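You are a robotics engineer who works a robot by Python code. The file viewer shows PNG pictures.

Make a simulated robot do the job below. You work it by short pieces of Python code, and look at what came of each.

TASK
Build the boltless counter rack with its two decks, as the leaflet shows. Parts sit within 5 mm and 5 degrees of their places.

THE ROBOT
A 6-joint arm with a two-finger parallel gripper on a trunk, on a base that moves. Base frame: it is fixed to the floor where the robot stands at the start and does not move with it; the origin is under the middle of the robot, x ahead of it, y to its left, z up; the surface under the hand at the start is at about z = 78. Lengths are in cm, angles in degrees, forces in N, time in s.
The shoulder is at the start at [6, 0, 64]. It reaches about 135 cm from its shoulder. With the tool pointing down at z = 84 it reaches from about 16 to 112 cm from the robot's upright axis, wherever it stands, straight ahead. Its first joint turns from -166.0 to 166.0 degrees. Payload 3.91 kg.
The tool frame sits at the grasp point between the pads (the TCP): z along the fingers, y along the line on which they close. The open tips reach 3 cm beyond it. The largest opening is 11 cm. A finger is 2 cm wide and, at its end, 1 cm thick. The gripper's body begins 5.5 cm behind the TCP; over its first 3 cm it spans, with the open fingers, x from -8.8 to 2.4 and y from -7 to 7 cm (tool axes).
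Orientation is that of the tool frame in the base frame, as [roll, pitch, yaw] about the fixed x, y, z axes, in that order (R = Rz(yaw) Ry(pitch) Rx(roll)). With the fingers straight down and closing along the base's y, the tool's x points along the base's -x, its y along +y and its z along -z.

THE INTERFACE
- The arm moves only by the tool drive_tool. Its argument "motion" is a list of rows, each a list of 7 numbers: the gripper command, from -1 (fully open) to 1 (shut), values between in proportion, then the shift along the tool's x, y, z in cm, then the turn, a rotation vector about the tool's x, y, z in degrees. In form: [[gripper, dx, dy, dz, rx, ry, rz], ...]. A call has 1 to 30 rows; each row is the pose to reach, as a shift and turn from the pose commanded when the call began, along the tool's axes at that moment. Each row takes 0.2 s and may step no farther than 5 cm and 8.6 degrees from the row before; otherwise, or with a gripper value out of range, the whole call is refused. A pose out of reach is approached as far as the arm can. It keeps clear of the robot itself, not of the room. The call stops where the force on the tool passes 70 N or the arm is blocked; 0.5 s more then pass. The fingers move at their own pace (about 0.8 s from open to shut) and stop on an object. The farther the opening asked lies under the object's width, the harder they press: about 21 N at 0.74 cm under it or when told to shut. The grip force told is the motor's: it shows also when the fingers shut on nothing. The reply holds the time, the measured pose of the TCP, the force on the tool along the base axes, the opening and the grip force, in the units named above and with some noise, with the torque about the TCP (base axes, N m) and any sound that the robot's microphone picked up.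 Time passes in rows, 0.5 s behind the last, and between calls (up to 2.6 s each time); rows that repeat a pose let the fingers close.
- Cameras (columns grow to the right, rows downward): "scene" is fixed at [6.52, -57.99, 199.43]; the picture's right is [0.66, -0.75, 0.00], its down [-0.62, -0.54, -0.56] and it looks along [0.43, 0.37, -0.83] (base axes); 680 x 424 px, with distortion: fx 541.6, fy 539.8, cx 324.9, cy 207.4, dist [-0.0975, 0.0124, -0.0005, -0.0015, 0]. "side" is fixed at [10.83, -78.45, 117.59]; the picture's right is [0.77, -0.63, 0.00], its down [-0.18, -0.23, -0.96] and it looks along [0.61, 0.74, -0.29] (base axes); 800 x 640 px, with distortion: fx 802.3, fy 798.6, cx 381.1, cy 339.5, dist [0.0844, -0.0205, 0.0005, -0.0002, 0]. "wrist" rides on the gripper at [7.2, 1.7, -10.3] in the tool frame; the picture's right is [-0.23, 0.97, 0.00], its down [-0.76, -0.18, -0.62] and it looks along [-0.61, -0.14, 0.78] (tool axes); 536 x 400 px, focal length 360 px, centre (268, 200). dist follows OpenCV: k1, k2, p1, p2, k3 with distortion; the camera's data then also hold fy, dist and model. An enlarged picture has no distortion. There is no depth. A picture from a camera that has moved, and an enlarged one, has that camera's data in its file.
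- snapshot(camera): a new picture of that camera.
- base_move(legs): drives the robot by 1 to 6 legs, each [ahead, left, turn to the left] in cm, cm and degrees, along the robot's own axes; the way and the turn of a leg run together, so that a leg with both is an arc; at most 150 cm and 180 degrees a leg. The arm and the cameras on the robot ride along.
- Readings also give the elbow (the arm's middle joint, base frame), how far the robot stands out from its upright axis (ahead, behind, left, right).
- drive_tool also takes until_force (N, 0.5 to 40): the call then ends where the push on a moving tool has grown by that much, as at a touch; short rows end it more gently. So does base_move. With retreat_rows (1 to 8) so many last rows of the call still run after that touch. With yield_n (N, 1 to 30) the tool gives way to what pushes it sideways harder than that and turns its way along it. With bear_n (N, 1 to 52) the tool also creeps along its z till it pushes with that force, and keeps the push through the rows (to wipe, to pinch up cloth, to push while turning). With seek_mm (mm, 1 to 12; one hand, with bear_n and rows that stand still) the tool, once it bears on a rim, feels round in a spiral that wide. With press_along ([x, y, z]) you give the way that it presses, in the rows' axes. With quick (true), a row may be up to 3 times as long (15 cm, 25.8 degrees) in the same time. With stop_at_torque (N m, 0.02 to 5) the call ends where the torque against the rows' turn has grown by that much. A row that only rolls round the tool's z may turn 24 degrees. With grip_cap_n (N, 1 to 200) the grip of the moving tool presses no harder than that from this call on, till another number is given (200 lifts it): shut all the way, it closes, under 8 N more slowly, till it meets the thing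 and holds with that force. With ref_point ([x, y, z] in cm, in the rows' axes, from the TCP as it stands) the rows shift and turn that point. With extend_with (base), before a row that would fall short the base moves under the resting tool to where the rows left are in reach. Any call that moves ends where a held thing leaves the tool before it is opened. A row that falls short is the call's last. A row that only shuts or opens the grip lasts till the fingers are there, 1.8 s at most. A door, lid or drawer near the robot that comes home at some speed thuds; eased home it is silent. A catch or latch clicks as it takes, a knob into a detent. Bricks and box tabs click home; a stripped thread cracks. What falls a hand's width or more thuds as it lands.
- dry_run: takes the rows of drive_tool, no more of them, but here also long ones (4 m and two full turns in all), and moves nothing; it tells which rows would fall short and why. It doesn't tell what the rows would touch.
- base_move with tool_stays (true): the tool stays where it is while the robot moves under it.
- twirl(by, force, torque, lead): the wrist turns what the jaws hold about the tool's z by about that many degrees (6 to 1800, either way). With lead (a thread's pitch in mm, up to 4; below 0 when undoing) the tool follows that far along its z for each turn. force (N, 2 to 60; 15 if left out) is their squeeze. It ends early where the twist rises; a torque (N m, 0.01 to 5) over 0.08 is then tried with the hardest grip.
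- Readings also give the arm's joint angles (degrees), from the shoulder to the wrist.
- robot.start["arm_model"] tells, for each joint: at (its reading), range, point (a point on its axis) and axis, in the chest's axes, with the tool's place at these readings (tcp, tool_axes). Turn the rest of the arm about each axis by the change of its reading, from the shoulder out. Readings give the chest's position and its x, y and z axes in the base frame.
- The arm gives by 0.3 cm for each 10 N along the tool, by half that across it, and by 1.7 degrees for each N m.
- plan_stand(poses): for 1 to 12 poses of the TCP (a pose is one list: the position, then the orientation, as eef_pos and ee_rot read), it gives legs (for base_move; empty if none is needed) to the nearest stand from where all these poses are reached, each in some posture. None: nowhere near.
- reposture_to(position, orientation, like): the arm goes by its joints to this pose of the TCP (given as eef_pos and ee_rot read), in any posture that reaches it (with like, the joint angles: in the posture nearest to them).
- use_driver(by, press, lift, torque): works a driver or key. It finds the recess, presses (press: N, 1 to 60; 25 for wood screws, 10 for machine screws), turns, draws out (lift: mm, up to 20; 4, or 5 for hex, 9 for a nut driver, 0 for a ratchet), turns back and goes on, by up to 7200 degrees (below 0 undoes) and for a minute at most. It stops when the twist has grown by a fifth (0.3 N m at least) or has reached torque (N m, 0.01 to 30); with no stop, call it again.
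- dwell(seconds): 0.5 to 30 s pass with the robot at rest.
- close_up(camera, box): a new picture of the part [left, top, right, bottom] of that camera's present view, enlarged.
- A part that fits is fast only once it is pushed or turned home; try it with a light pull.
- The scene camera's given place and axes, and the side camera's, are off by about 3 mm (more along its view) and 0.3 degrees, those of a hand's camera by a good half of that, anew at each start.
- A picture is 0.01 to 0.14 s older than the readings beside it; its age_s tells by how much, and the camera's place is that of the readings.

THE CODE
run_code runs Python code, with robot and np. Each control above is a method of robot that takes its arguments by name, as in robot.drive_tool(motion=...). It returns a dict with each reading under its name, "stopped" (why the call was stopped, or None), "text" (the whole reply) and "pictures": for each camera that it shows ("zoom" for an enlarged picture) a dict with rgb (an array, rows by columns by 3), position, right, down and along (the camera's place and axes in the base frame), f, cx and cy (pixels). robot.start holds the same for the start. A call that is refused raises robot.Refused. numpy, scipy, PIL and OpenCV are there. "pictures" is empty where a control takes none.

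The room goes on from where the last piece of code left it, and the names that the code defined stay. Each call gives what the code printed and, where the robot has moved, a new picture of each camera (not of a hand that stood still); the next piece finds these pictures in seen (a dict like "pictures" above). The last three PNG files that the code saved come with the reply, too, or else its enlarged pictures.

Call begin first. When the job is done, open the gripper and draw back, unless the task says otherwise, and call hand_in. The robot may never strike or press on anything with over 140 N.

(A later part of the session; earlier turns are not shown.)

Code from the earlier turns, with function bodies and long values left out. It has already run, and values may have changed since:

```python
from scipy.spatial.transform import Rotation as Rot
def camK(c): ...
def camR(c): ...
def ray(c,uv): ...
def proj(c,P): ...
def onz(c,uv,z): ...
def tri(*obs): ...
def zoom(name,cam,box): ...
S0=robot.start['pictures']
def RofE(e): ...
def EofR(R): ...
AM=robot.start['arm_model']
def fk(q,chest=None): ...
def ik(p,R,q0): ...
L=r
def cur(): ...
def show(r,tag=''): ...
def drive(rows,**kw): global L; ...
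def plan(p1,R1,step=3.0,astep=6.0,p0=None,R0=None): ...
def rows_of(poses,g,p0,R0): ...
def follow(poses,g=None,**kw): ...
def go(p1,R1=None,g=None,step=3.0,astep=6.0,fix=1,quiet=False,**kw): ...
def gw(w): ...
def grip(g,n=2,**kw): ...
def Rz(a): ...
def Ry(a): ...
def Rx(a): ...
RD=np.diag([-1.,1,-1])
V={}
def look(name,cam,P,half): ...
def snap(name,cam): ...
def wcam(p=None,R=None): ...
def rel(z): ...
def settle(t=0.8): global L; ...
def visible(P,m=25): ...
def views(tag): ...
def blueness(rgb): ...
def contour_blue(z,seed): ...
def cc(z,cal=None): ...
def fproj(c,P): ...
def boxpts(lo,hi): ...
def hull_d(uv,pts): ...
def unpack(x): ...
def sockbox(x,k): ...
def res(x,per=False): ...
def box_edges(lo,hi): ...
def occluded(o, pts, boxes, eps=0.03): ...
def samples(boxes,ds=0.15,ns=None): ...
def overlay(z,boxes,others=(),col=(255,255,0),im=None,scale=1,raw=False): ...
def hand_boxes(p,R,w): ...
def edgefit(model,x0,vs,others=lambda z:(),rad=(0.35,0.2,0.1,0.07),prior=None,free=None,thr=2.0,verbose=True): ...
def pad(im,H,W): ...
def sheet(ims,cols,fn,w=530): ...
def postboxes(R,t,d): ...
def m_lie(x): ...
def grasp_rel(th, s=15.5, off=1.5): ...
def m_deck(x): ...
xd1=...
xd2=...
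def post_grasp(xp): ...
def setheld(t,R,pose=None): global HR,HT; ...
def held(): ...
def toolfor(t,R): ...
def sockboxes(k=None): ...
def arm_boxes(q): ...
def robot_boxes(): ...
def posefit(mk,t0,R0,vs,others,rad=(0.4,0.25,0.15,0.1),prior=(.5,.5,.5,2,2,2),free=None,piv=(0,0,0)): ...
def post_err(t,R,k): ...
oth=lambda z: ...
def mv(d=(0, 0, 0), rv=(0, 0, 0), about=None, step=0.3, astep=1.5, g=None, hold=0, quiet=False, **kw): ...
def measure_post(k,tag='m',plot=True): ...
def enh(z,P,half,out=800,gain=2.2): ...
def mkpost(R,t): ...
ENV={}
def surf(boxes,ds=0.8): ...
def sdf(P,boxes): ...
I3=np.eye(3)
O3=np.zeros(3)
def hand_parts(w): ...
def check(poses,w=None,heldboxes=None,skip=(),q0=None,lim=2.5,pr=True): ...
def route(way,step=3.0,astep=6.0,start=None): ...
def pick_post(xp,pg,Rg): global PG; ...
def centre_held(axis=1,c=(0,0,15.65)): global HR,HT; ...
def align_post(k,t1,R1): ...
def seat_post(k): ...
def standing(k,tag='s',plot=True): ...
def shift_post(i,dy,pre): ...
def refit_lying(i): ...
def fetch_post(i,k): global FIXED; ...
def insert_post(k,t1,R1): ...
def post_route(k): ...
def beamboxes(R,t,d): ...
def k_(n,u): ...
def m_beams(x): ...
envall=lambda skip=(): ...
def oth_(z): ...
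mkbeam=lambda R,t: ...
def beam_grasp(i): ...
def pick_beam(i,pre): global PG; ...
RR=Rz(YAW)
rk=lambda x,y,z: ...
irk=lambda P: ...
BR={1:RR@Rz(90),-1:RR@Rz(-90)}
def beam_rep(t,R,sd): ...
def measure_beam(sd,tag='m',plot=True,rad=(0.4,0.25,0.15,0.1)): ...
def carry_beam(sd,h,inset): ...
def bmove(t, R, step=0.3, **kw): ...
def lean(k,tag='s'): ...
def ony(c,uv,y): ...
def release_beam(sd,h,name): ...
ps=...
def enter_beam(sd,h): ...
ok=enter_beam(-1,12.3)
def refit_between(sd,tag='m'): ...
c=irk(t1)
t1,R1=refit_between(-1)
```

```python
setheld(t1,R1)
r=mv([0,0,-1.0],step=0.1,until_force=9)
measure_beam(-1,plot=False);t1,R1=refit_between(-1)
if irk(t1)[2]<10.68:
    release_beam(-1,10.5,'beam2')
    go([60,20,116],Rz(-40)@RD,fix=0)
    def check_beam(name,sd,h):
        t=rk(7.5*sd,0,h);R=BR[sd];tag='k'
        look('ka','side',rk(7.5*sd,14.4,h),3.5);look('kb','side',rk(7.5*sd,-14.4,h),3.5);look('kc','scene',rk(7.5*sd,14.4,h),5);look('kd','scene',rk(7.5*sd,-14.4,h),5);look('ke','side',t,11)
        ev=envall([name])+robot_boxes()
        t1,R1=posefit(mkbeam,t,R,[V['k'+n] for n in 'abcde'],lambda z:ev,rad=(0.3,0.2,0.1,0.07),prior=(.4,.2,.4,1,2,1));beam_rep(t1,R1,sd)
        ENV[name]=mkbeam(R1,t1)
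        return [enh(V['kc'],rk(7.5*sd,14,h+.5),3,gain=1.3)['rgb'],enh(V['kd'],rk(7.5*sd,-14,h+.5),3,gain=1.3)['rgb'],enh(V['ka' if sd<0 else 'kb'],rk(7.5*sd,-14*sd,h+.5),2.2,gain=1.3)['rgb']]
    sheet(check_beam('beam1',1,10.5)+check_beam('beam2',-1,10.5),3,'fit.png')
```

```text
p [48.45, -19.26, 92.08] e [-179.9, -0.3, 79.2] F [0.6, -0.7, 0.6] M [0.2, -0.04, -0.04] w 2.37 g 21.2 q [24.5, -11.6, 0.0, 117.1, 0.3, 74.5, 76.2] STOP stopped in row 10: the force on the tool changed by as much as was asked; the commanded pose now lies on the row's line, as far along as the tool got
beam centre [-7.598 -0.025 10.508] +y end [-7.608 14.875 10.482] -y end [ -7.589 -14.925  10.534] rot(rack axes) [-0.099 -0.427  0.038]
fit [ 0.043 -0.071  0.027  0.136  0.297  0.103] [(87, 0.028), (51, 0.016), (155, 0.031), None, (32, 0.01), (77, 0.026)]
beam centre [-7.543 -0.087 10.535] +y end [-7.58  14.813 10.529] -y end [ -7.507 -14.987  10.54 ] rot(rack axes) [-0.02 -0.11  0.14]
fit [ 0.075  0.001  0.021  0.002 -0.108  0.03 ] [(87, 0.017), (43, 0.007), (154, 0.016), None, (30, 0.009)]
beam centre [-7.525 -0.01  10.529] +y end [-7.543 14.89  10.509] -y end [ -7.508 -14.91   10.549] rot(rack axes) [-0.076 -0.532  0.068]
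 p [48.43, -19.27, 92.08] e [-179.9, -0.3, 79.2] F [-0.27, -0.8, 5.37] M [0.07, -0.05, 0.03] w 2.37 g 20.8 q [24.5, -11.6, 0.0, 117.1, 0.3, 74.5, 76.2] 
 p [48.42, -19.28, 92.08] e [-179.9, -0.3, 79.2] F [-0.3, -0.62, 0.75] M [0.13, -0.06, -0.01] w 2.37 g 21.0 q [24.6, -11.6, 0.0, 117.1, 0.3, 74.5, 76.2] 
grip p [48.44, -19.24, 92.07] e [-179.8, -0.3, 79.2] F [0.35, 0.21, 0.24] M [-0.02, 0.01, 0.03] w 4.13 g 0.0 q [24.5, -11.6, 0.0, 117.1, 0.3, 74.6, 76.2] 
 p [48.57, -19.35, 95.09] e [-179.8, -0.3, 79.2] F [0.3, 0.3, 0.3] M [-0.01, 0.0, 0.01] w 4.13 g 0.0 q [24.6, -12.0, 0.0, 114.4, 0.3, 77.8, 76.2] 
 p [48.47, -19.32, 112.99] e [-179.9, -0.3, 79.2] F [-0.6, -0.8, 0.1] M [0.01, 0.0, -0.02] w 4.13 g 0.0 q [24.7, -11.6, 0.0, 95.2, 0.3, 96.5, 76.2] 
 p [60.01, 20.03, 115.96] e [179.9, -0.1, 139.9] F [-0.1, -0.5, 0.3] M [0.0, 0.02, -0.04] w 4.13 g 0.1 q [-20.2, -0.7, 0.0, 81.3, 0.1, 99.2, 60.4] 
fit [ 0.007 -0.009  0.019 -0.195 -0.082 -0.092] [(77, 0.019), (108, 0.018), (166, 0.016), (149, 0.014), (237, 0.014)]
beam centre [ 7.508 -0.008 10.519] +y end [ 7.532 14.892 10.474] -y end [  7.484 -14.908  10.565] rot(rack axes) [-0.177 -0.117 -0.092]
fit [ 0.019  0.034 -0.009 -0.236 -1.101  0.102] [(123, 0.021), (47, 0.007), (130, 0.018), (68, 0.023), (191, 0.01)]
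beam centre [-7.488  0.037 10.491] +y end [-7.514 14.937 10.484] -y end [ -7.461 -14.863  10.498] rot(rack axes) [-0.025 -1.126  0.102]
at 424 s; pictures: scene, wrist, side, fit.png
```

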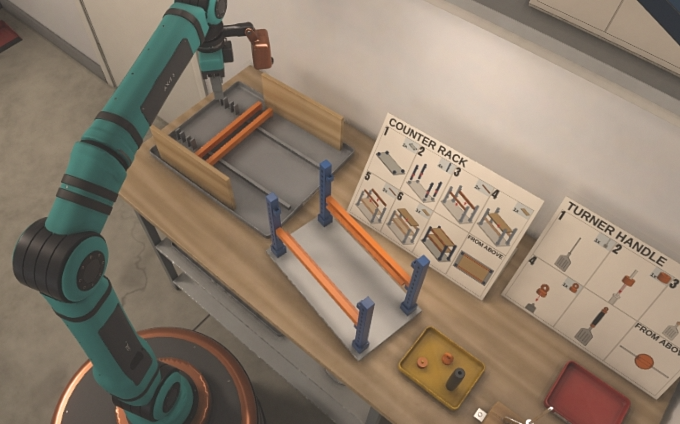

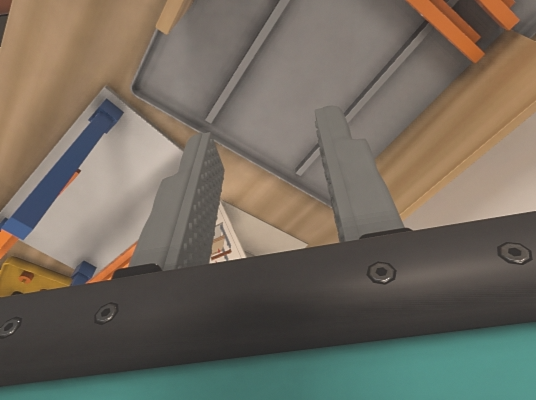

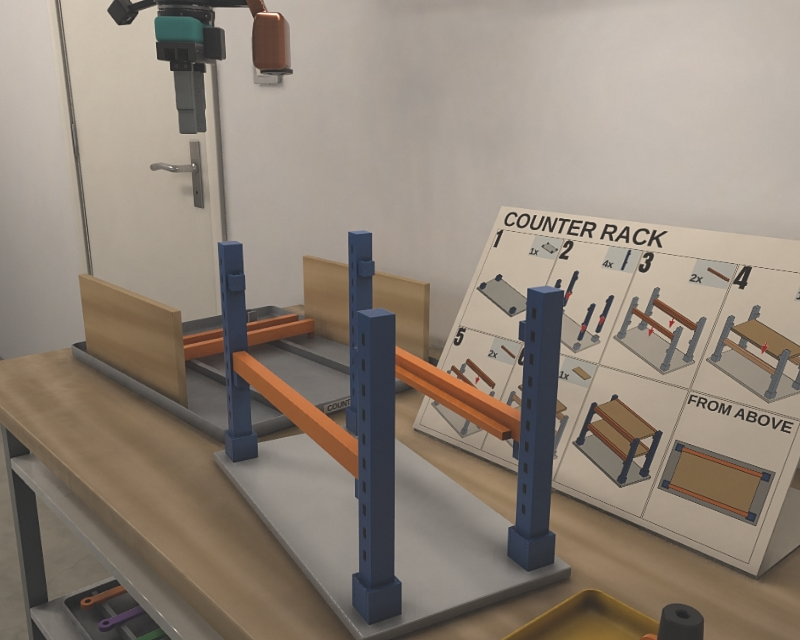

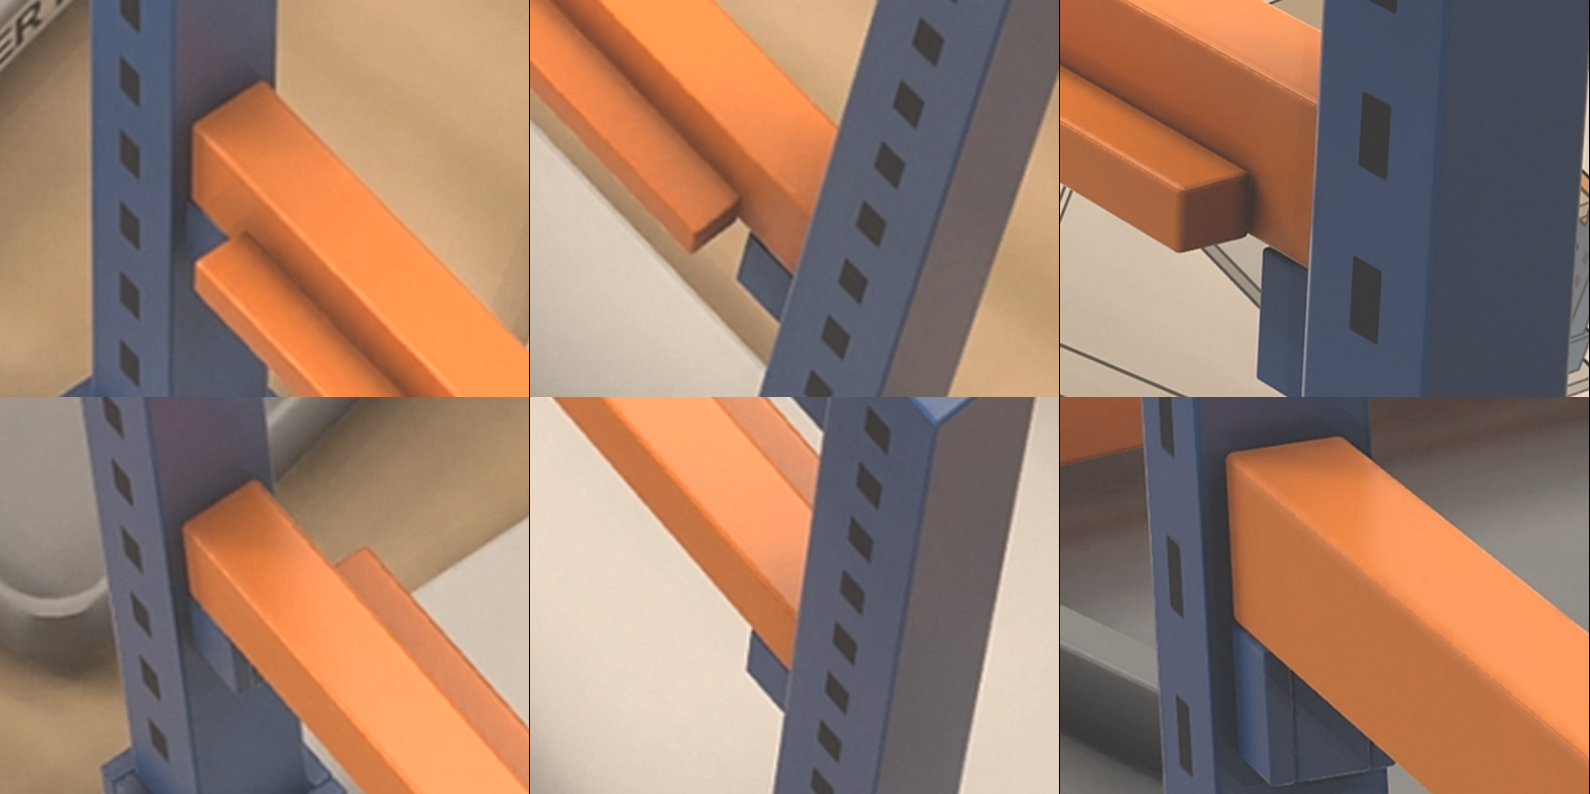

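```python
CH=[np.array(robot.start['chest position'],float),np.array(robot.start['chest axes'],float).T]
def fk(q):
    T=np.eye(4);pts=[]
    for i in range(7):
        p=np.array(AM['point'][i]);pts.append(T[:3,:3]@p+T[:3,3])
        ax=np.array(AM['axis'][i])
        if np.linalg.norm(ax)<.5: continue
        Ri=Rot.from_rotvec(ax/np.linalg.norm(ax)*np.radians(q[i]-AM['at'][i])).as_matrix()
        Ti=np.eye(4);Ti[:3,:3]=Ri;Ti[:3,3]=p-Ri@p;T=T@Ti
    tcp=T[:3,:3]@np.array(AM['tcp'])+T[:3,3];Rt=T[:3,:3]@np.array(AM['tool_axes']).T
    c0,C=CH
    return C@tcp+c0,C@Rt,[C@p+c0 for p in pts]
# deck frame: x = width (v), y = length (u, grasped end +), z = thickness
DK=np.array([13.4,29.4,1.2])
mkdeck=lambda R,t: [(-DK/2,DK/2,R,t)]
look('d1','side',[52.4,28,86],12);look('d2','scene',[52.4,28,86],14);look('d3','side',[51.8,43,88],5);look('d4','scene',[51.8,43,88],7)
xd1=edgefit(m_deck,np.r_[xd1[:4],1.2,29.4,13.4],[V['d%d'%i] for i in (1,2,3,4)],others=lambda z:envall(['deck1'])+[([48,0,78],[51.7,50,80.2],I3,O3)],rad=(0.3,0.2,0.1),free=[0,1,2,3,5])
look('d5','side',[87.5,20,86],12);look('d6','scene',[87.5,20,86],14)
xd2=edgefit(m_deck,xd2,[V['d%d'%i] for i in (5,6)],others=lambda z:envall(['deck2']),rad=(0.3,0.2,0.1),free=[0,1,2,3,5,6])
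def standing_deck(x): # v up, thickness toward -x..., returns centre, R
    R=Rz(x[3])@np.array([[0,0,-1],[0,1,0],[1,0,0.]]); return x[:3]+Rz(x[3])@[0,x[5]/2,-6.7],R
def deck_grasp(al=13,v0=3.1,d=1.0):
    a=np.radians(al);tz=np.array([-np.sin(a),-np.cos(a),0]);tx=np.array([-np.cos(a),np.sin(a),0]);ty=np.cross(tz,tx)
    return np.array([v0,14.7-d,0]),np.c_[tx,ty,tz]
dg,dR=deck_grasp()
DR={1:RR.copy(),-1:RR@Ry(180)}
ENV.pop('deck1')
for by in (0,20,30,40):
    CH[0]=np.array([6.17,by,64.0])
    t,R=standing_deck(xd1);q,e=ik(t+R@dg,R@dR,[-40,0,0,100,70,100,0]);print(by,'grasp',q.round(),round(e,2))
    for s in (1,-1):
        for h in (11.9,22.4):
            q2,e=ik(rk(0,0,h)+DR[s]@dg,DR[s]@dR,np.r_[q[:6],q[6]-0]);print('   place',s,h,q2.round(),round(e,2))
CH[0]=np.array([6.17,0,64.0])
c=cc(dict(S0['scene'],cam='scene'));print('wall foot',onz(c,(346,142),78.25),onz(c,(250,66),78.25),'table corner',onz(c,(100,177),78.25),'tray rim',onz(c,(150,150),80.3),onz(c,(235,82),80.3))
```

```text
fit [52.969 13.708 91.863  2.138  1.2   29.303 13.4  ] [(301, 0.011), (311, 0.002), (151, 0.003), (154, 0.02)]
fit [87.961  5.477 91.873  2.698  1.198 29.308 13.381] [(291, 0.01), (368, 0.001)]
0 grasp [-54.  23.   0.  98. 134. 237. -39.] 0.0
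   place 1 11.9 [  -9.   13.    0.  115.  111.  245. -138.] 0.0
   place 1 22.4 [  -9.    8.    0.  108.  106.  241. -149.] 0.0
   place -1 11.9 [-15.   1.   0. 130.  98. 260.  41.] 0.0
   place -1 22.4 [-15.  -5.   0. 123.  96. 259.  29.] 0.0
20 grasp [-43.  10.   0. 116. 127. 248. -41.] 0.0
   place 1 11.9 [   9.   13.    0.  115.   99.  258. -142.] 0.0
   place 1 22.4 [   9.    8.    0.  108.   97.  257. -153.] 0.0
   place -1 11.9 [  9.  -0.   0. 131.  83. 278.  41.] 0.0
   place -1 22.4 [  9.  -6.   0. 124.  85. 279.  29.] 0.0
30 grasp [-35.   5.   0. 123. 122. 254. -44.] 0.0
   place 1 11.9 [  18.   15.    0.  112.   94.  265. -143.] 0.0
   place 1 22.4 [  18.   10.    0.  106.   93.  264. -154.] 0.0
   place -1 11.9 [ 20.   2.   0. 129.  75. 287.  43.] 0.0
   place -1 22.4 [ 20.  -4.   0. 122.  79. 289.  30.] 0.0
40 grasp [-26.  -0.   0. 129. 115. 260. -47.] 0.0
   place 1 11.9 [  26.   18.    0.  107.   89.  271. -145.] 0.0
   place 1 22.4 [  26.   14.    0.  101.   89.  272. -155.] 0.0
   place -1 11.9 [ 30.   5.   0. 124.  68. 294.  44.] 0.0
   place -1 22.4 [ 30.   0.   0. 118.  74. 298.  32.] 0.0
wall foot [91.475  6.548 78.25 ] [96.543 52.225 78.25 ] table corner [35.29 51.4  78.25] tray rim [50.484 46.553 80.3  ] [86.5   48.517 80.3  ]
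at 424 s; pictures: 578_zoom.png, 579_zoom.png, 580_zoom.png
```

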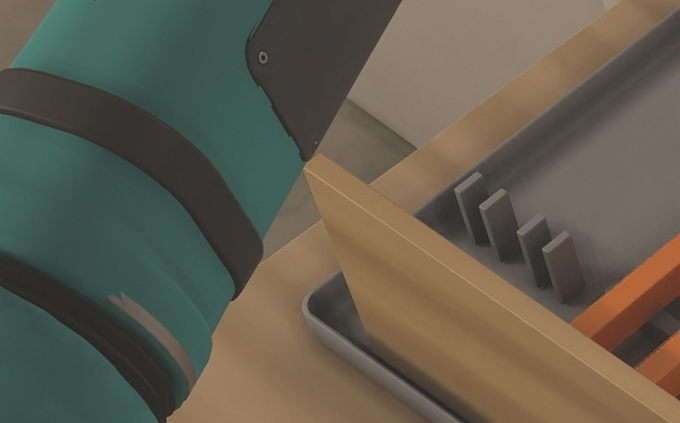

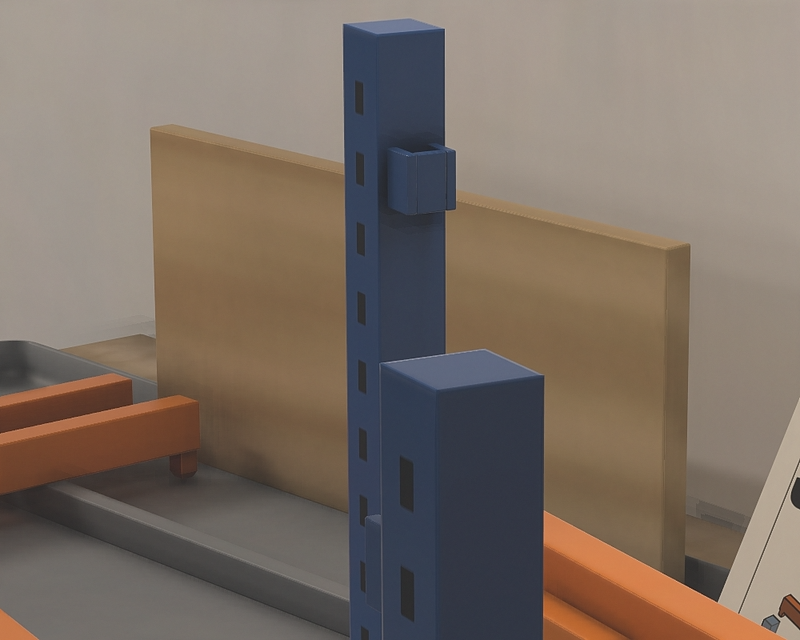

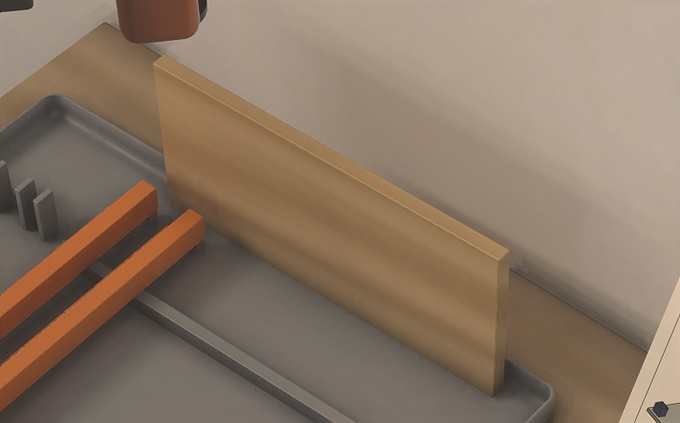

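```python
DK=np.array([13.4,29.32,1.2])
ENV['table']=[([35,-100,70],[97,52.3,78.25],I3,O3)]
ENV['trayrim']=[([-19,-23.5,0],[-18,23.5,2.1],Rz(2.3),np.array([69.4,24.6,78.25])),([18,-23.5,0],[19,23.5,2.1],Rz(2.3),np.array([69.4,24.6,78.25])),([-19,22.5,0],[19,23.5,2.1],Rz(2.3),np.array([69.4,24.6,78.25])),([-19,-23.5,0],[19,-22.5,2.1],Rz(2.3),np.array([69.4,24.6,78.25]))]
ENV['comb']=[([58,37.5,78],[61,45.5,82.6],I3,O3),([77,38,78],[80.5,46,82.6],I3,O3)]
ENV['deck2']=m_deck(xd2)
CH[0]=np.array([6.17,32,64.0])
tD,RDk=standing_deck(xd1)
for al,v0,d in [(13,3.1,1.0),(10,3.0,0.8),(8,3.3,0.8)]:
    dg,dR=deck_grasp(al,v0,d);hb_=mkdeck(dR.T,-dR.T@dg)
    tf=lambda t,R:(t+R@dg,R@dR)
    print('---',al,v0,d)
    check([tf(tD,RDk)],w=3.5,q0=[-35,5,0,123,-58,106,136],lim=3)
    for roll in (-25,0,25):
        print('roll',roll,end=' ')
        check([tf(rk(0,0,h),RR@Ry(roll)) for h in (np.arange(30,15.9,-1) if roll else np.arange(16,11.8,-1))],w=1.2,heldboxes=hb_,q0=[18,15,0,112,-86,95,37],lim=3)
CH[0]=np.array([6.17,0,64.0])
```

```text
--- 13 3.1 1.0
clear: {('cam', 'table'): (2.58, 0)} | q min [-34.   4.   0. 124. -59. 105. 136.] max [-34.   4.   0. 124. -59. 105. 136.] jump 0
roll -25 clear: {('held', 'postD'): (0.4, 4), ('held', 'postA'): (0.42, 14), ('body', 'postB'): (1.51, 9), ('fingers', 'postB'): (0.99, 6), ('held', 'postB'): (0.38, 9), ('held', 'postC'): (0.42, 9), ('copper', 'postB'): (0.82, 14), ('held', 'beam2'): (0.98, 14)} | q min [ 19.   7.   0.  98. -84.  90.  40.] max [ 19.  11.   0. 108. -84.  92.  54.] jump 1.0
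roll 0 clear: {('fingers', 'postB'): (1.49, 0), ('body', 'postB'): (1.52, 4), ('held', 'postB'): (0.34, 0), ('held', 'postC'): (0.36, 0), ('held', 'postD'): (0.36, 0), ('held', 'postA'): (0.36, 4), ('fingers', 'beam1'): (1.61, 4), ('held', 'beam1'): (0.08, 3), ('held', 'beam2'): (0.08, 4), ('copper', 'leaflet'): (1.99, 4)} | q min [ 19.  13.   0. 109. -88.  94.  32.] max [ 19.  15.   0. 111. -87.  94.  36.] jump 1.0
roll 25 clear: {('body', 'postB'): (1.51, 0), ('copper', 'postB'): (0.82, 14), ('held', 'postB'): (0.38, 4), ('held', 'postC'): (0.42, 4), ('fingers', 'postB'): (0.99, 6), ('held', 'postD'): (0.4, 9), ('held', 'postA'): (0.42, 14), ('copper', 'beam1'): (1.48, 11), ('held', 'beam1'): (0.93, 14)} | q min [ 19.   9.   0. 103. -94.  95.  -3.] max [ 19.  14.   0. 111. -93.  96.  11.] jump 1.0
--- 10 3.0 0.8
clear: {('cam', 'table'): (1.87, 0)} | q min [-34.   4.   0. 125. -61. 107. 137.] max [-34.   4.   0. 125. -61. 107. 137.] jump 0
roll -25 clear: {('held', 'postD'): (0.4, 4), ('held', 'postA'): (0.42, 14), ('body', 'postB'): (1.9, 14), ('fingers', 'postB'): (1.3, 14), ('held', 'postB'): (0.38, 9), ('held', 'postC'): (0.42, 9), ('copper', 'postB'): (0.61, 14), ('held', 'beam2'): (0.98, 14)} | q min [ 19.   6.   0.  99. -86.  88.  40.] max [ 19.  11.   0. 109. -86.  90.  55.] jump 1.0
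roll 0 clear: {('fingers', 'postB'): (1.81, 4), ('body', 'postB'): (1.91, 4), ('held', 'postB'): (0.34, 4), ('held', 'postC'): (0.36, 0), ('held', 'postD'): (0.36, 0), ('held', 'postA'): (0.36, 4), ('fingers', 'beam1'): (1.74, 4), ('held', 'beam1'): (0.08, 3), ('held', 'beam2'): (0.08, 4), ('copper', 'leaflet'): (2.38, 4)} | q min [ 19.  12.   0. 110. -89.  91.  33.] max [ 19.  14.   0. 112. -89.  91.  37.] jump 1.0
roll 25 clear: {('body', 'postB'): (1.9, 14), ('copper', 'postB'): (0.61, 14), ('held', 'postB'): (0.38, 4), ('held', 'postC'): (0.42, 4), ('fingers', 'postB'): (1.3, 14), ('held', 'postD'): (0.4, 9), ('held', 'postA'): (0.42, 14), ('copper', 'beam1'): (1.87, 10), ('held', 'beam1'): (0.93, 14)} | q min [ 19.   8.   0. 104. -94.  92.  -3.] max [ 19.  13.   0. 112. -93.  93.  11.] jump 1.0
--- 8 3.3 0.8
clear: {('cam', 'table'): (1.69, 0)} | q min [-34.   5.   0. 125. -62. 108. 137.] max [-34.   5.   0. 125. -62. 108. 137.] jump 0
roll -25 clear: {('held', 'postD'): (0.4, 4), ('held', 'postA'): (0.42, 14), ('body', 'postB'): (2.01, 4), ('fingers', 'postB'): (1.15, 6), ('held', 'postB'): (0.38, 9), ('held', 'postC'): (0.42, 9), ('copper', 'postB'): (0.79, 14), ('held', 'beam2'): (0.98, 14)} | q min [ 19.   6.   0. 100. -88.  87.  41.] max [ 19.  10.   0. 110. -87.  88.  55.] jump 1.0
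roll 0 clear: {('fingers', 'postB'): (1.65, 0), ('body', 'postB'): (2.01, 0), ('held', 'postB'): (0.34, 4), ('held', 'postC'): (0.36, 0), ('held', 'postD'): (0.36, 0), ('held', 'postA'): (0.36, 4), ('fingers', 'beam1'): (1.45, 4), ('held', 'beam1'): (0.08, 3), ('held', 'beam2'): (0.08, 4), ('copper', 'leaflet'): (2.31, 4)} | q min [ 19.  12.   0. 111. -90.  90.  33.] max [ 19.  14.   0. 113. -90.  90.  37.] jump 1.0
roll 25 clear: {('body', 'postB'): (2.01, 5), ('copper', 'postB'): (0.79, 0), ('held', 'postB'): (0.38, 4), ('held', 'postC'): (0.42, 4), ('fingers', 'postB'): (1.15, 6), ('held', 'postD'): (0.4, 9), ('held', 'postA'): (0.42, 14), ('copper', 'beam1'): (2.22, 10), ('held', 'beam1'): (0.93, 14), ('fingers', 'beam1'): (2.92, 14)} | q min [ 19.   7.   0. 104. -94.  90.  -3.] max [ 19.  13.   0. 113. -93.  91.  11.] jump 1.0
at 424 s; pictures: none, as the robot has not moved
```

```python
def upd():
    CH[0]=np.array(L['chest position'],float);CH[1]=np.array(L['chest axes'],float).T
L=robot.base_move(legs=[[-1.0,32,0]]);print(L['text']);settle();upd();show(L);print(fk(L['joint angles'])[0])
hb=hand_boxes(*cur(),L['gripper_width']);p,R=cur()
look('f1','side',p,5);look('f2','scene',p,8)
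sheet([overlay(V[n],hb[:4],hb[4:]) for n in ('f1','f2')],2,'fit.png',700)
```

```text
clock: 426.6
eef_pos: [59.1, 51.69, 115.98]
ee_rot: [180.0, -0.1, 139.9]
ft_force: [0.5, -0.1, -0.6]
moment: [0.0, -0.02, -0.03]
gripper_width: 4.13
grip_force: 0.2
joint angles: [-20.3, -0.6, 0.0, 81.3, 0.1, 99.2, 60.4]
elbow: [8.63, 33.1, 123.63]
robot x, y, heading: [-0.67, 31.63, -0.2]
stands out: [71.7, 30.5, 30.5, 30.5]
chest position: [5.07, 31.87, 63.95]
chest axes: [[1.0, -0.0003, -0.0028], [0.0003, 1.0, -0.0008], [0.0028, 0.0008, 1.0]]
 p [59.12, 51.64, 116.0] e [-180.0, -0.1, 139.8] F [0.18, -0.03, 0.24] M [-0.02, 0.0, 0.05] w 4.13 g 0.0 q [-20.2, -0.6, 0.0, 81.2, 0.1, 99.2, 60.4] 
[ 58.712  51.627 116.317]
at 427 s; pictures: scene, wrist, side, fit.png
```

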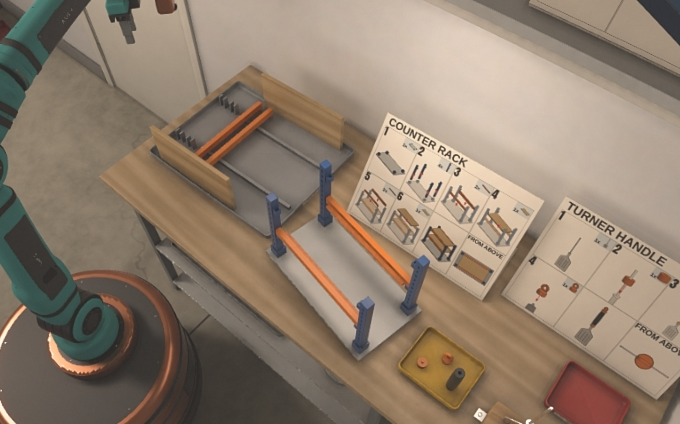

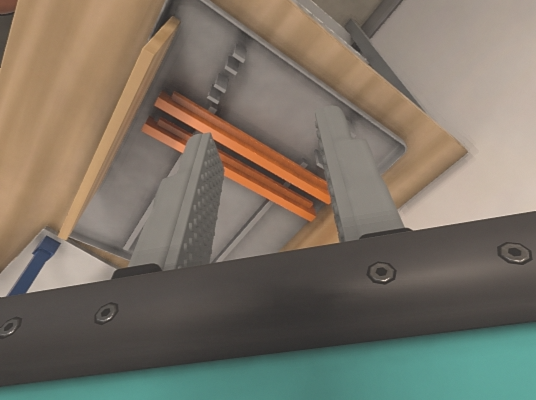

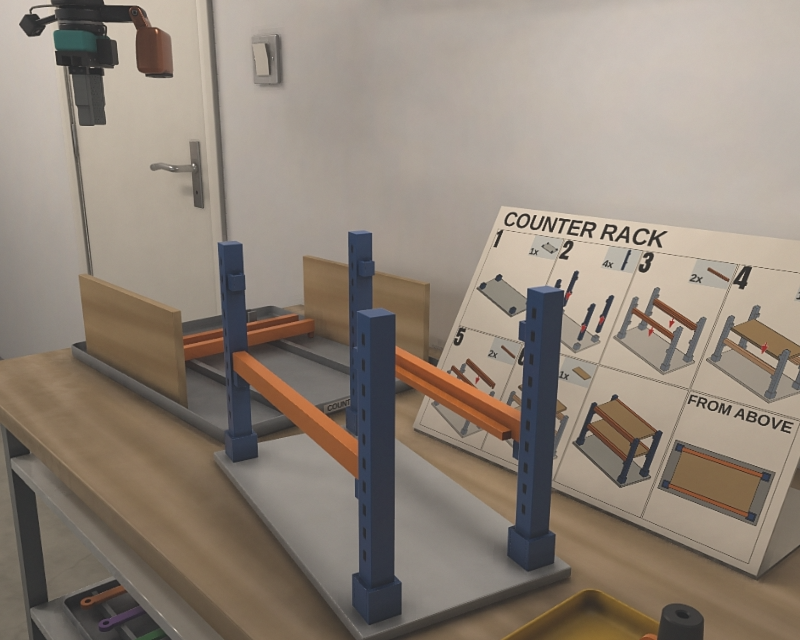

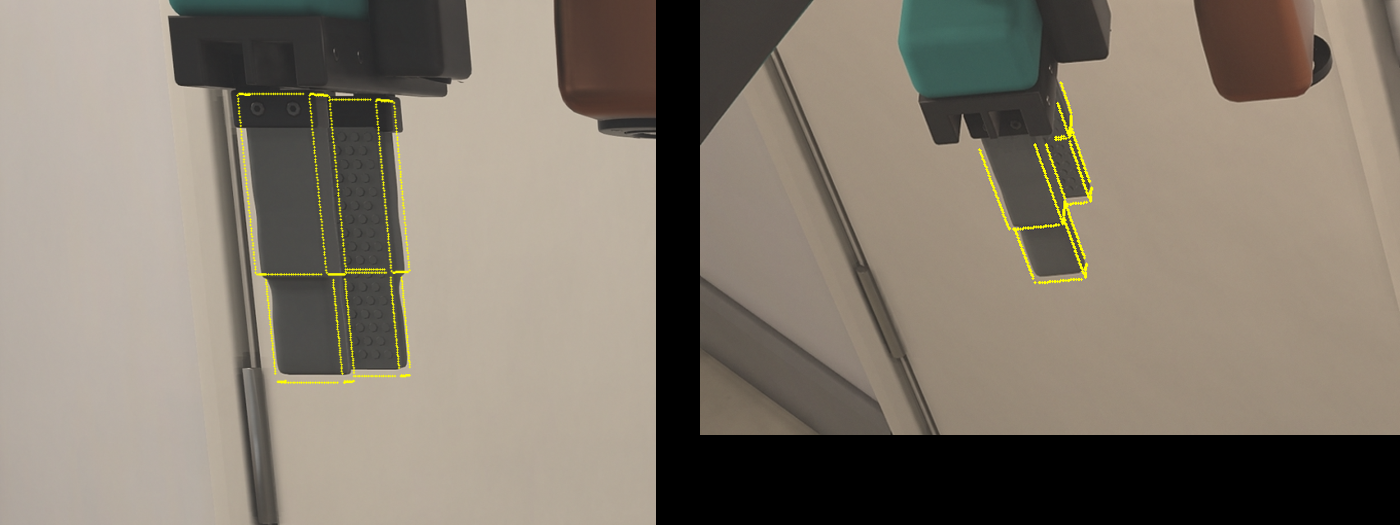

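```python
dg,dR=deck_grasp(11,3.0,0.9)
tf=lambda t,R:(t+R@dg,R@dR)
tD,RDk=standing_deck(xd1);ENV['deck1']=mkdeck(RDk,tD)
pg,Rg=tf(tD,RDk);back=-Rg[:,2]
ps=route([([52,54,110],Rz(-88)@RD),(pg+back*8+[0,0,12],Rg),(pg+back*6,Rg)])
b,Q=check(ps,w=4.0,lim=4);print(Q[-1])
p0,R0=cur();dr=robot.dry_run(motion=[[float(x) for x in r_] for r_ in rows_of(ps[::max(1,len(ps)//25+1)]+[(pg,Rg)],gw(4),p0,R0)]);print(dr['text'])
if min(v[0] for v in b.values())>1.5:
    follow(ps,g=gw(4.0));go(*ps[-1],fix=1);V['h1']=settle();show(L)
    hb=hand_boxes(*cur(),L['gripper_width']);p,R=cur()
    look('f1','side',p,6);look('f2','scene',p,8)
    sheet([overlay(V[n],hb[:4]+ENV['deck1'],hb[4:]) for n in ('f1','f2','h1')],3,'fit.png')
```

```text
clear: {('fingers', 'deck1'): (2.31, 26)} | q min [-40.  -7.   0.  83. -62.  93.  67.] max [-21.   7.   0. 120.   0. 118. 136.] jump 6.7
[-38.31    7.169   0.    119.553 -57.796 110.469 136.305]
would fall short: row 11, 12 (row 11: joint 5 at its end (1 is at the shoulder); short by 0.2 cm and 3.0 degrees; another posture of the arm reaches the last pose; with extend_with the robot looks for a place from which the rows are in reach)
 p [51.6, 48.07, 89.38] e [179.7, 79.0, 91.6] F [0.2, -0.3, -0.2] M [0.03, 0.01, -0.01] w 4.02 g 0.1 q [-38.5, 6.8, 0.0, 119.7, -57.6, 110.8, 136.4] 
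 p [51.61, 48.08, 89.39] e [179.7, 79.0, 91.6] F [0.01, -0.07, 0.21] M [-0.02, 0.02, 0.0] w 4.02 g 0.1 q [-38.5, 6.8, 0.0, 119.7, -57.6, 110.8, 136.4]
at 435 s; pictures: scene, wrist, side, fit.png
```

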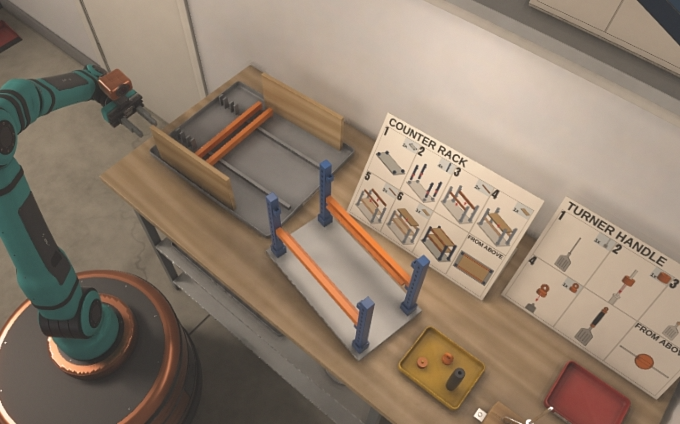

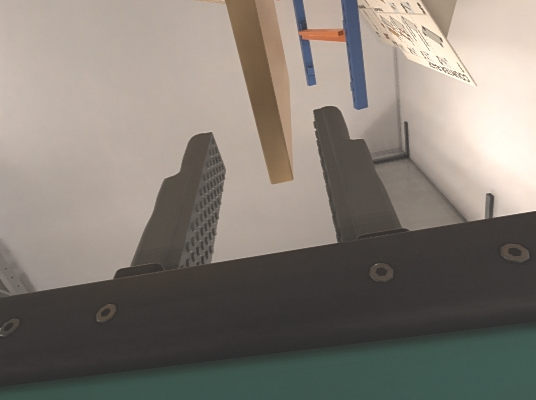

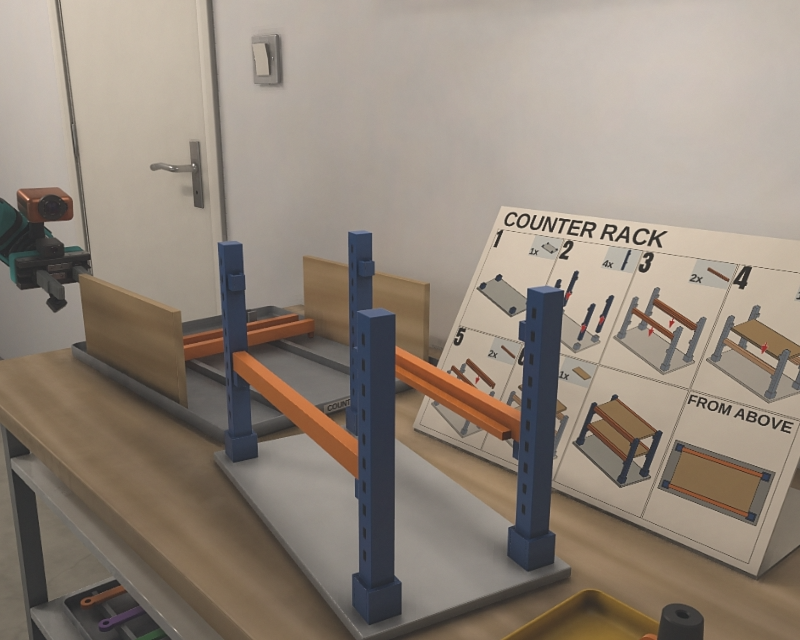

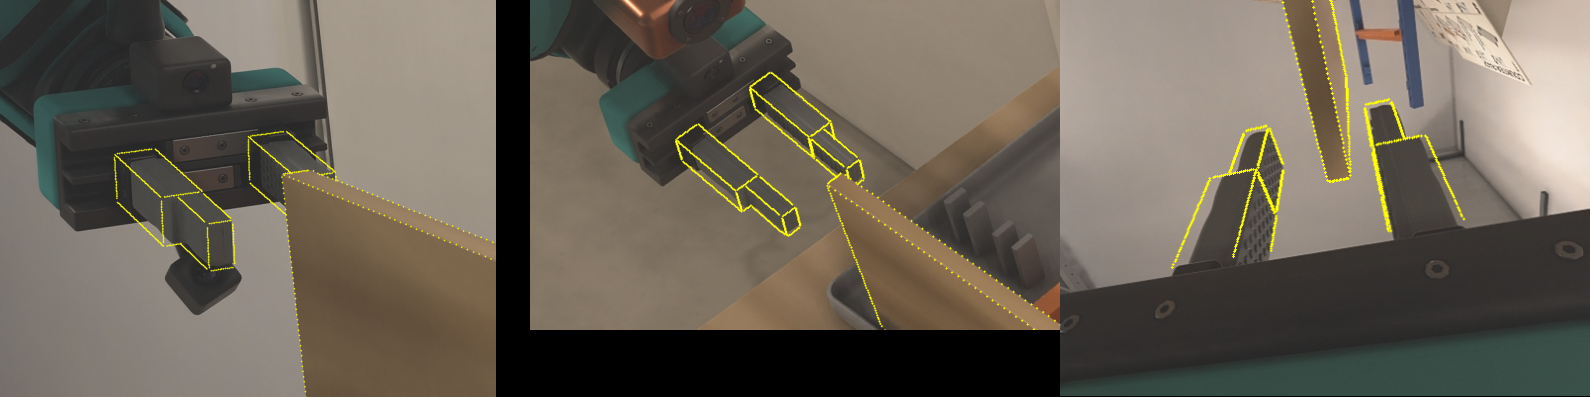

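```python
r=go(pg,Rg,step=0.6,fix=1,until_force=4)
if not r['stopped']:
    grip(gw(1.9),3)
    V['h2']=settle();show(L)
    grip(1.0,4);V['h3']=settle();show(L);PG=cur()
    setheld(tD,RDk,PG);centre_held(2,dg)
    mv([0,0,0.8],step=0.1,hold=2);V['h4']=settle(2);show(L)
    def measure_deck(tag='m',plot=True,rad=(0.5,0.3,0.15,0.1),prior=(.4,.4,.4,2,2,2),wrist=True):
        V[tag]=settle();t,R=held()
        look(tag+'a','side',t,13);look(tag+'b','scene',t,14);look(tag+'c','side',t+R@[0,-13,0],7);look(tag+'d','scene',t+R@[0,-13,0],8);look(tag+'e','side',t+R@[0,13,0],7);look(tag+'f','scene',t+R@[0,13,0],8)
        rb=robot_boxes();ev=envall();oth=lambda z: (rb[:5] if z['cam']=='wrist' else rb)+ev+ENV['trayrim']
        vs=[V[tag+n] for n in 'abcdef']+([V[tag]] if wrist else [])
        t1,R1=posefit(mkdeck,t,R,vs,oth,rad=rad,prior=prior,piv=dg)
        print('in-hand change: rot (deck axes)',np.degrees(Rot.from_matrix(R.T@R1).as_rotvec()))
        if plot: sheet([overlay(z,mkdeck(R1,t1),oth(z)) for z in vs[-6:]],3,'fit.png')
        return t1,R1
    ENV.pop('deck1')
    t1,R1=measure_deck();print(t1+R1@[-6.7,-14.66,0],t1+R1@[-6.7,14.66,0]);show(L)
```

```text
p [51.96, 42.02, 88.23] e [180.0, 79.0, 92.3] F [-0.2, -0.2, 1.5] M [0.02, 0.01, -0.02] w 4.02 g 0.0 q [-33.6, 4.5, 0.0, 124.0, -61.0, 106.1, 135.9] 
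grip p [51.98, 42.04, 88.21] e [-179.6, 79.1, 92.6] F [-0.16, -0.1, 0.01] M [0.0, 0.01, -0.03] w 1.95 g 0.0 q [-33.6, 4.5, 0.0, 124.0, -61.0, 106.2, 135.9] 
 p [51.98, 42.04, 88.21] e [-179.6, 79.1, 92.6] F [0.2, -0.09, -0.05] M [0.0, -0.02, 0.0] w 1.95 g 0.0 q [-33.6, 4.5, 0.0, 124.0, -61.0, 106.2, 135.9] 
grip p [51.99, 42.05, 88.21] e [-179.3, 79.2, 93.0] F [-0.11, -0.57, 0.54] M [0.04, 0.03, -0.1] w 1.19 g 21.0 q [-33.6, 4.6, 0.0, 123.9, -61.0, 106.3, 135.9] 
 p [51.99, 42.05, 88.21] e [-179.3, 79.2, 93.0] F [-0.29, -0.45, 1.06] M [0.07, 0.03, -0.08] w 1.19 g 21.1 q [-33.6, 4.6, 0.0, 123.9, -61.0, 106.3, 135.9] 
 p [51.89, 42.05, 88.96] e [-179.0, 78.4, 93.3] F [0.41, -0.13, -2.2] M [0.34, -0.02, -0.03] w 1.19 g 20.8 q [-33.5, 4.0, 0.0, 123.4, -60.8, 106.3, 134.8] 
 p [51.89, 42.05, 88.95] e [-179.0, 78.3, 93.3] F [0.03, -0.13, -2.51] M [0.28, 0.01, 0.02] w 1.19 g 21.3 q [-33.5, 4.0, 0.0, 123.4, -60.8, 106.3, 134.9] 
fit [0.135 0.009 0.028 0.634 0.019 0.041] [(279, 0.005), (327, 0.002), (138, 0.013), (193, 0.02), (147, 0.011), (171, 0.02), (108, 0.009)]
in-hand change: rot (deck axes) [ 0.043 -0.006 -0.634]
[53.148 13.985 78.474] [51.942 43.27  79.259]
 p [51.89, 42.05, 88.95] e [-179.0, 78.3, 93.3] F [-0.04, -0.21, -2.7] M [0.28, 0.01, -0.01] w 1.19 g 20.8 q [-33.5, 4.0, 0.0, 123.4, -60.8, 106.3, 134.9]
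at 447 s; pictures: scene, wrist, side, fit.png
```

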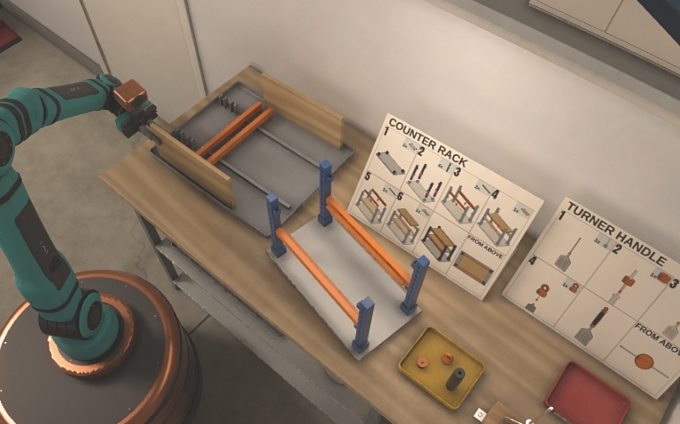

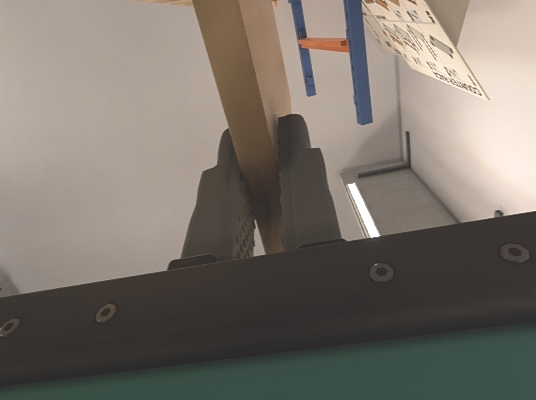

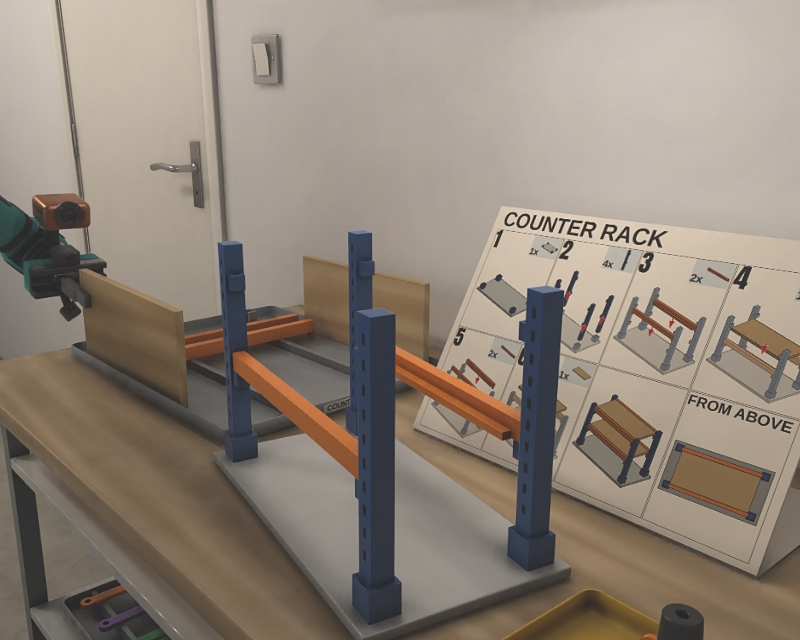

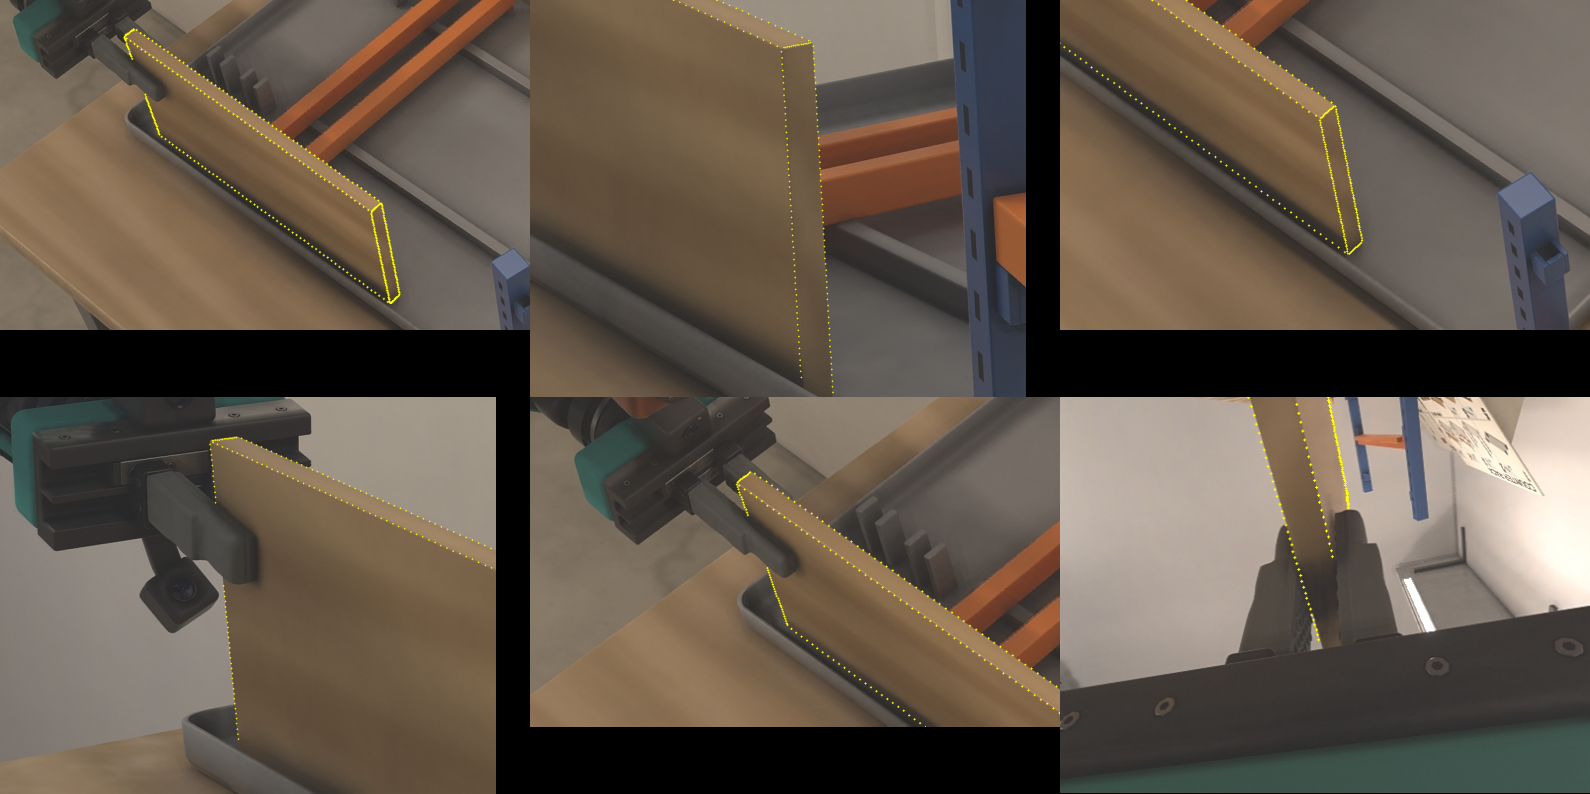

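```python
setheld(t1,R1)
mv([0,0,1.0],step=0.12,hold=2)
t1,R1=measure_deck(plot=False);print(t1+R1@[-6.7,-14.66,0],t1+R1@[-6.7,14.66,0]);show(L);setheld(t1,R1)
settle(4);show(L)
t1,R1=measure_deck(plot=False);print(t1+R1@[-6.7,-14.66,0],t1+R1@[-6.7,14.66,0]);show(L);setheld(t1,R1)
```

```text
p [51.84, 42.18, 89.89] e [-179.9, 78.9, 92.4] F [0.16, -0.04, -2.46] M [0.38, 0.01, -0.03] w 1.19 g 21.0 q [-33.6, 3.4, 0.0, 123.0, -61.4, 107.1, 134.1] 
fit [-0.011 -0.145  0.129  2.79   0.012 -0.061] [(300, 0.005), (337, 0.004), (153, 0.013), (215, 0.02), (162, 0.013), (173, 0.02), (103, 0.011)]
in-hand change: rot (deck axes) [-0.059 -0.108 -2.788]
[53.122 14.393 78.483] [51.903 43.625 80.387]
 p [51.83, 42.18, 89.9] e [-179.9, 78.9, 92.5] F [-0.12, 0.12, -2.56] M [0.31, 0.02, 0.01] w 1.19 g 21.1 q [-33.6, 3.5, 0.0, 123.0, -61.4, 107.1, 134.1] 
 p [51.83, 42.18, 89.9] e [-179.9, 78.9, 92.5] F [0.04, -0.02, -2.61] M [0.27, 0.04, 0.0] w 1.19 g 20.9 q [-33.6, 3.5, 0.0, 123.0, -61.4, 107.1, 134.1] 
fit [0.004 0.    0.002 0.018 0.004 0.089] [(303, 0.006), (335, 0.002), (141, 0.011), (208, 0.021), (159, 0.015), (173, 0.021), (103, 0.009)]
in-hand change: rot (deck axes) [ 0.089  0.01  -0.018]
[53.12  14.396 78.476] [51.907 43.628 80.389]
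 p [51.83, 42.18, 89.9] e [-179.9, 78.9, 92.4] F [-0.3, -0.27, -2.96] M [0.31, 0.03, -0.01] w 1.19 g 21.3 q [-33.6, 3.5, 0.0, 123.0, -61.4, 107.1, 134.1]
at 455 s; pictures: scene, wrist, side, 632_zoom.png, 633_zoom.png, 634_zoom.png
```

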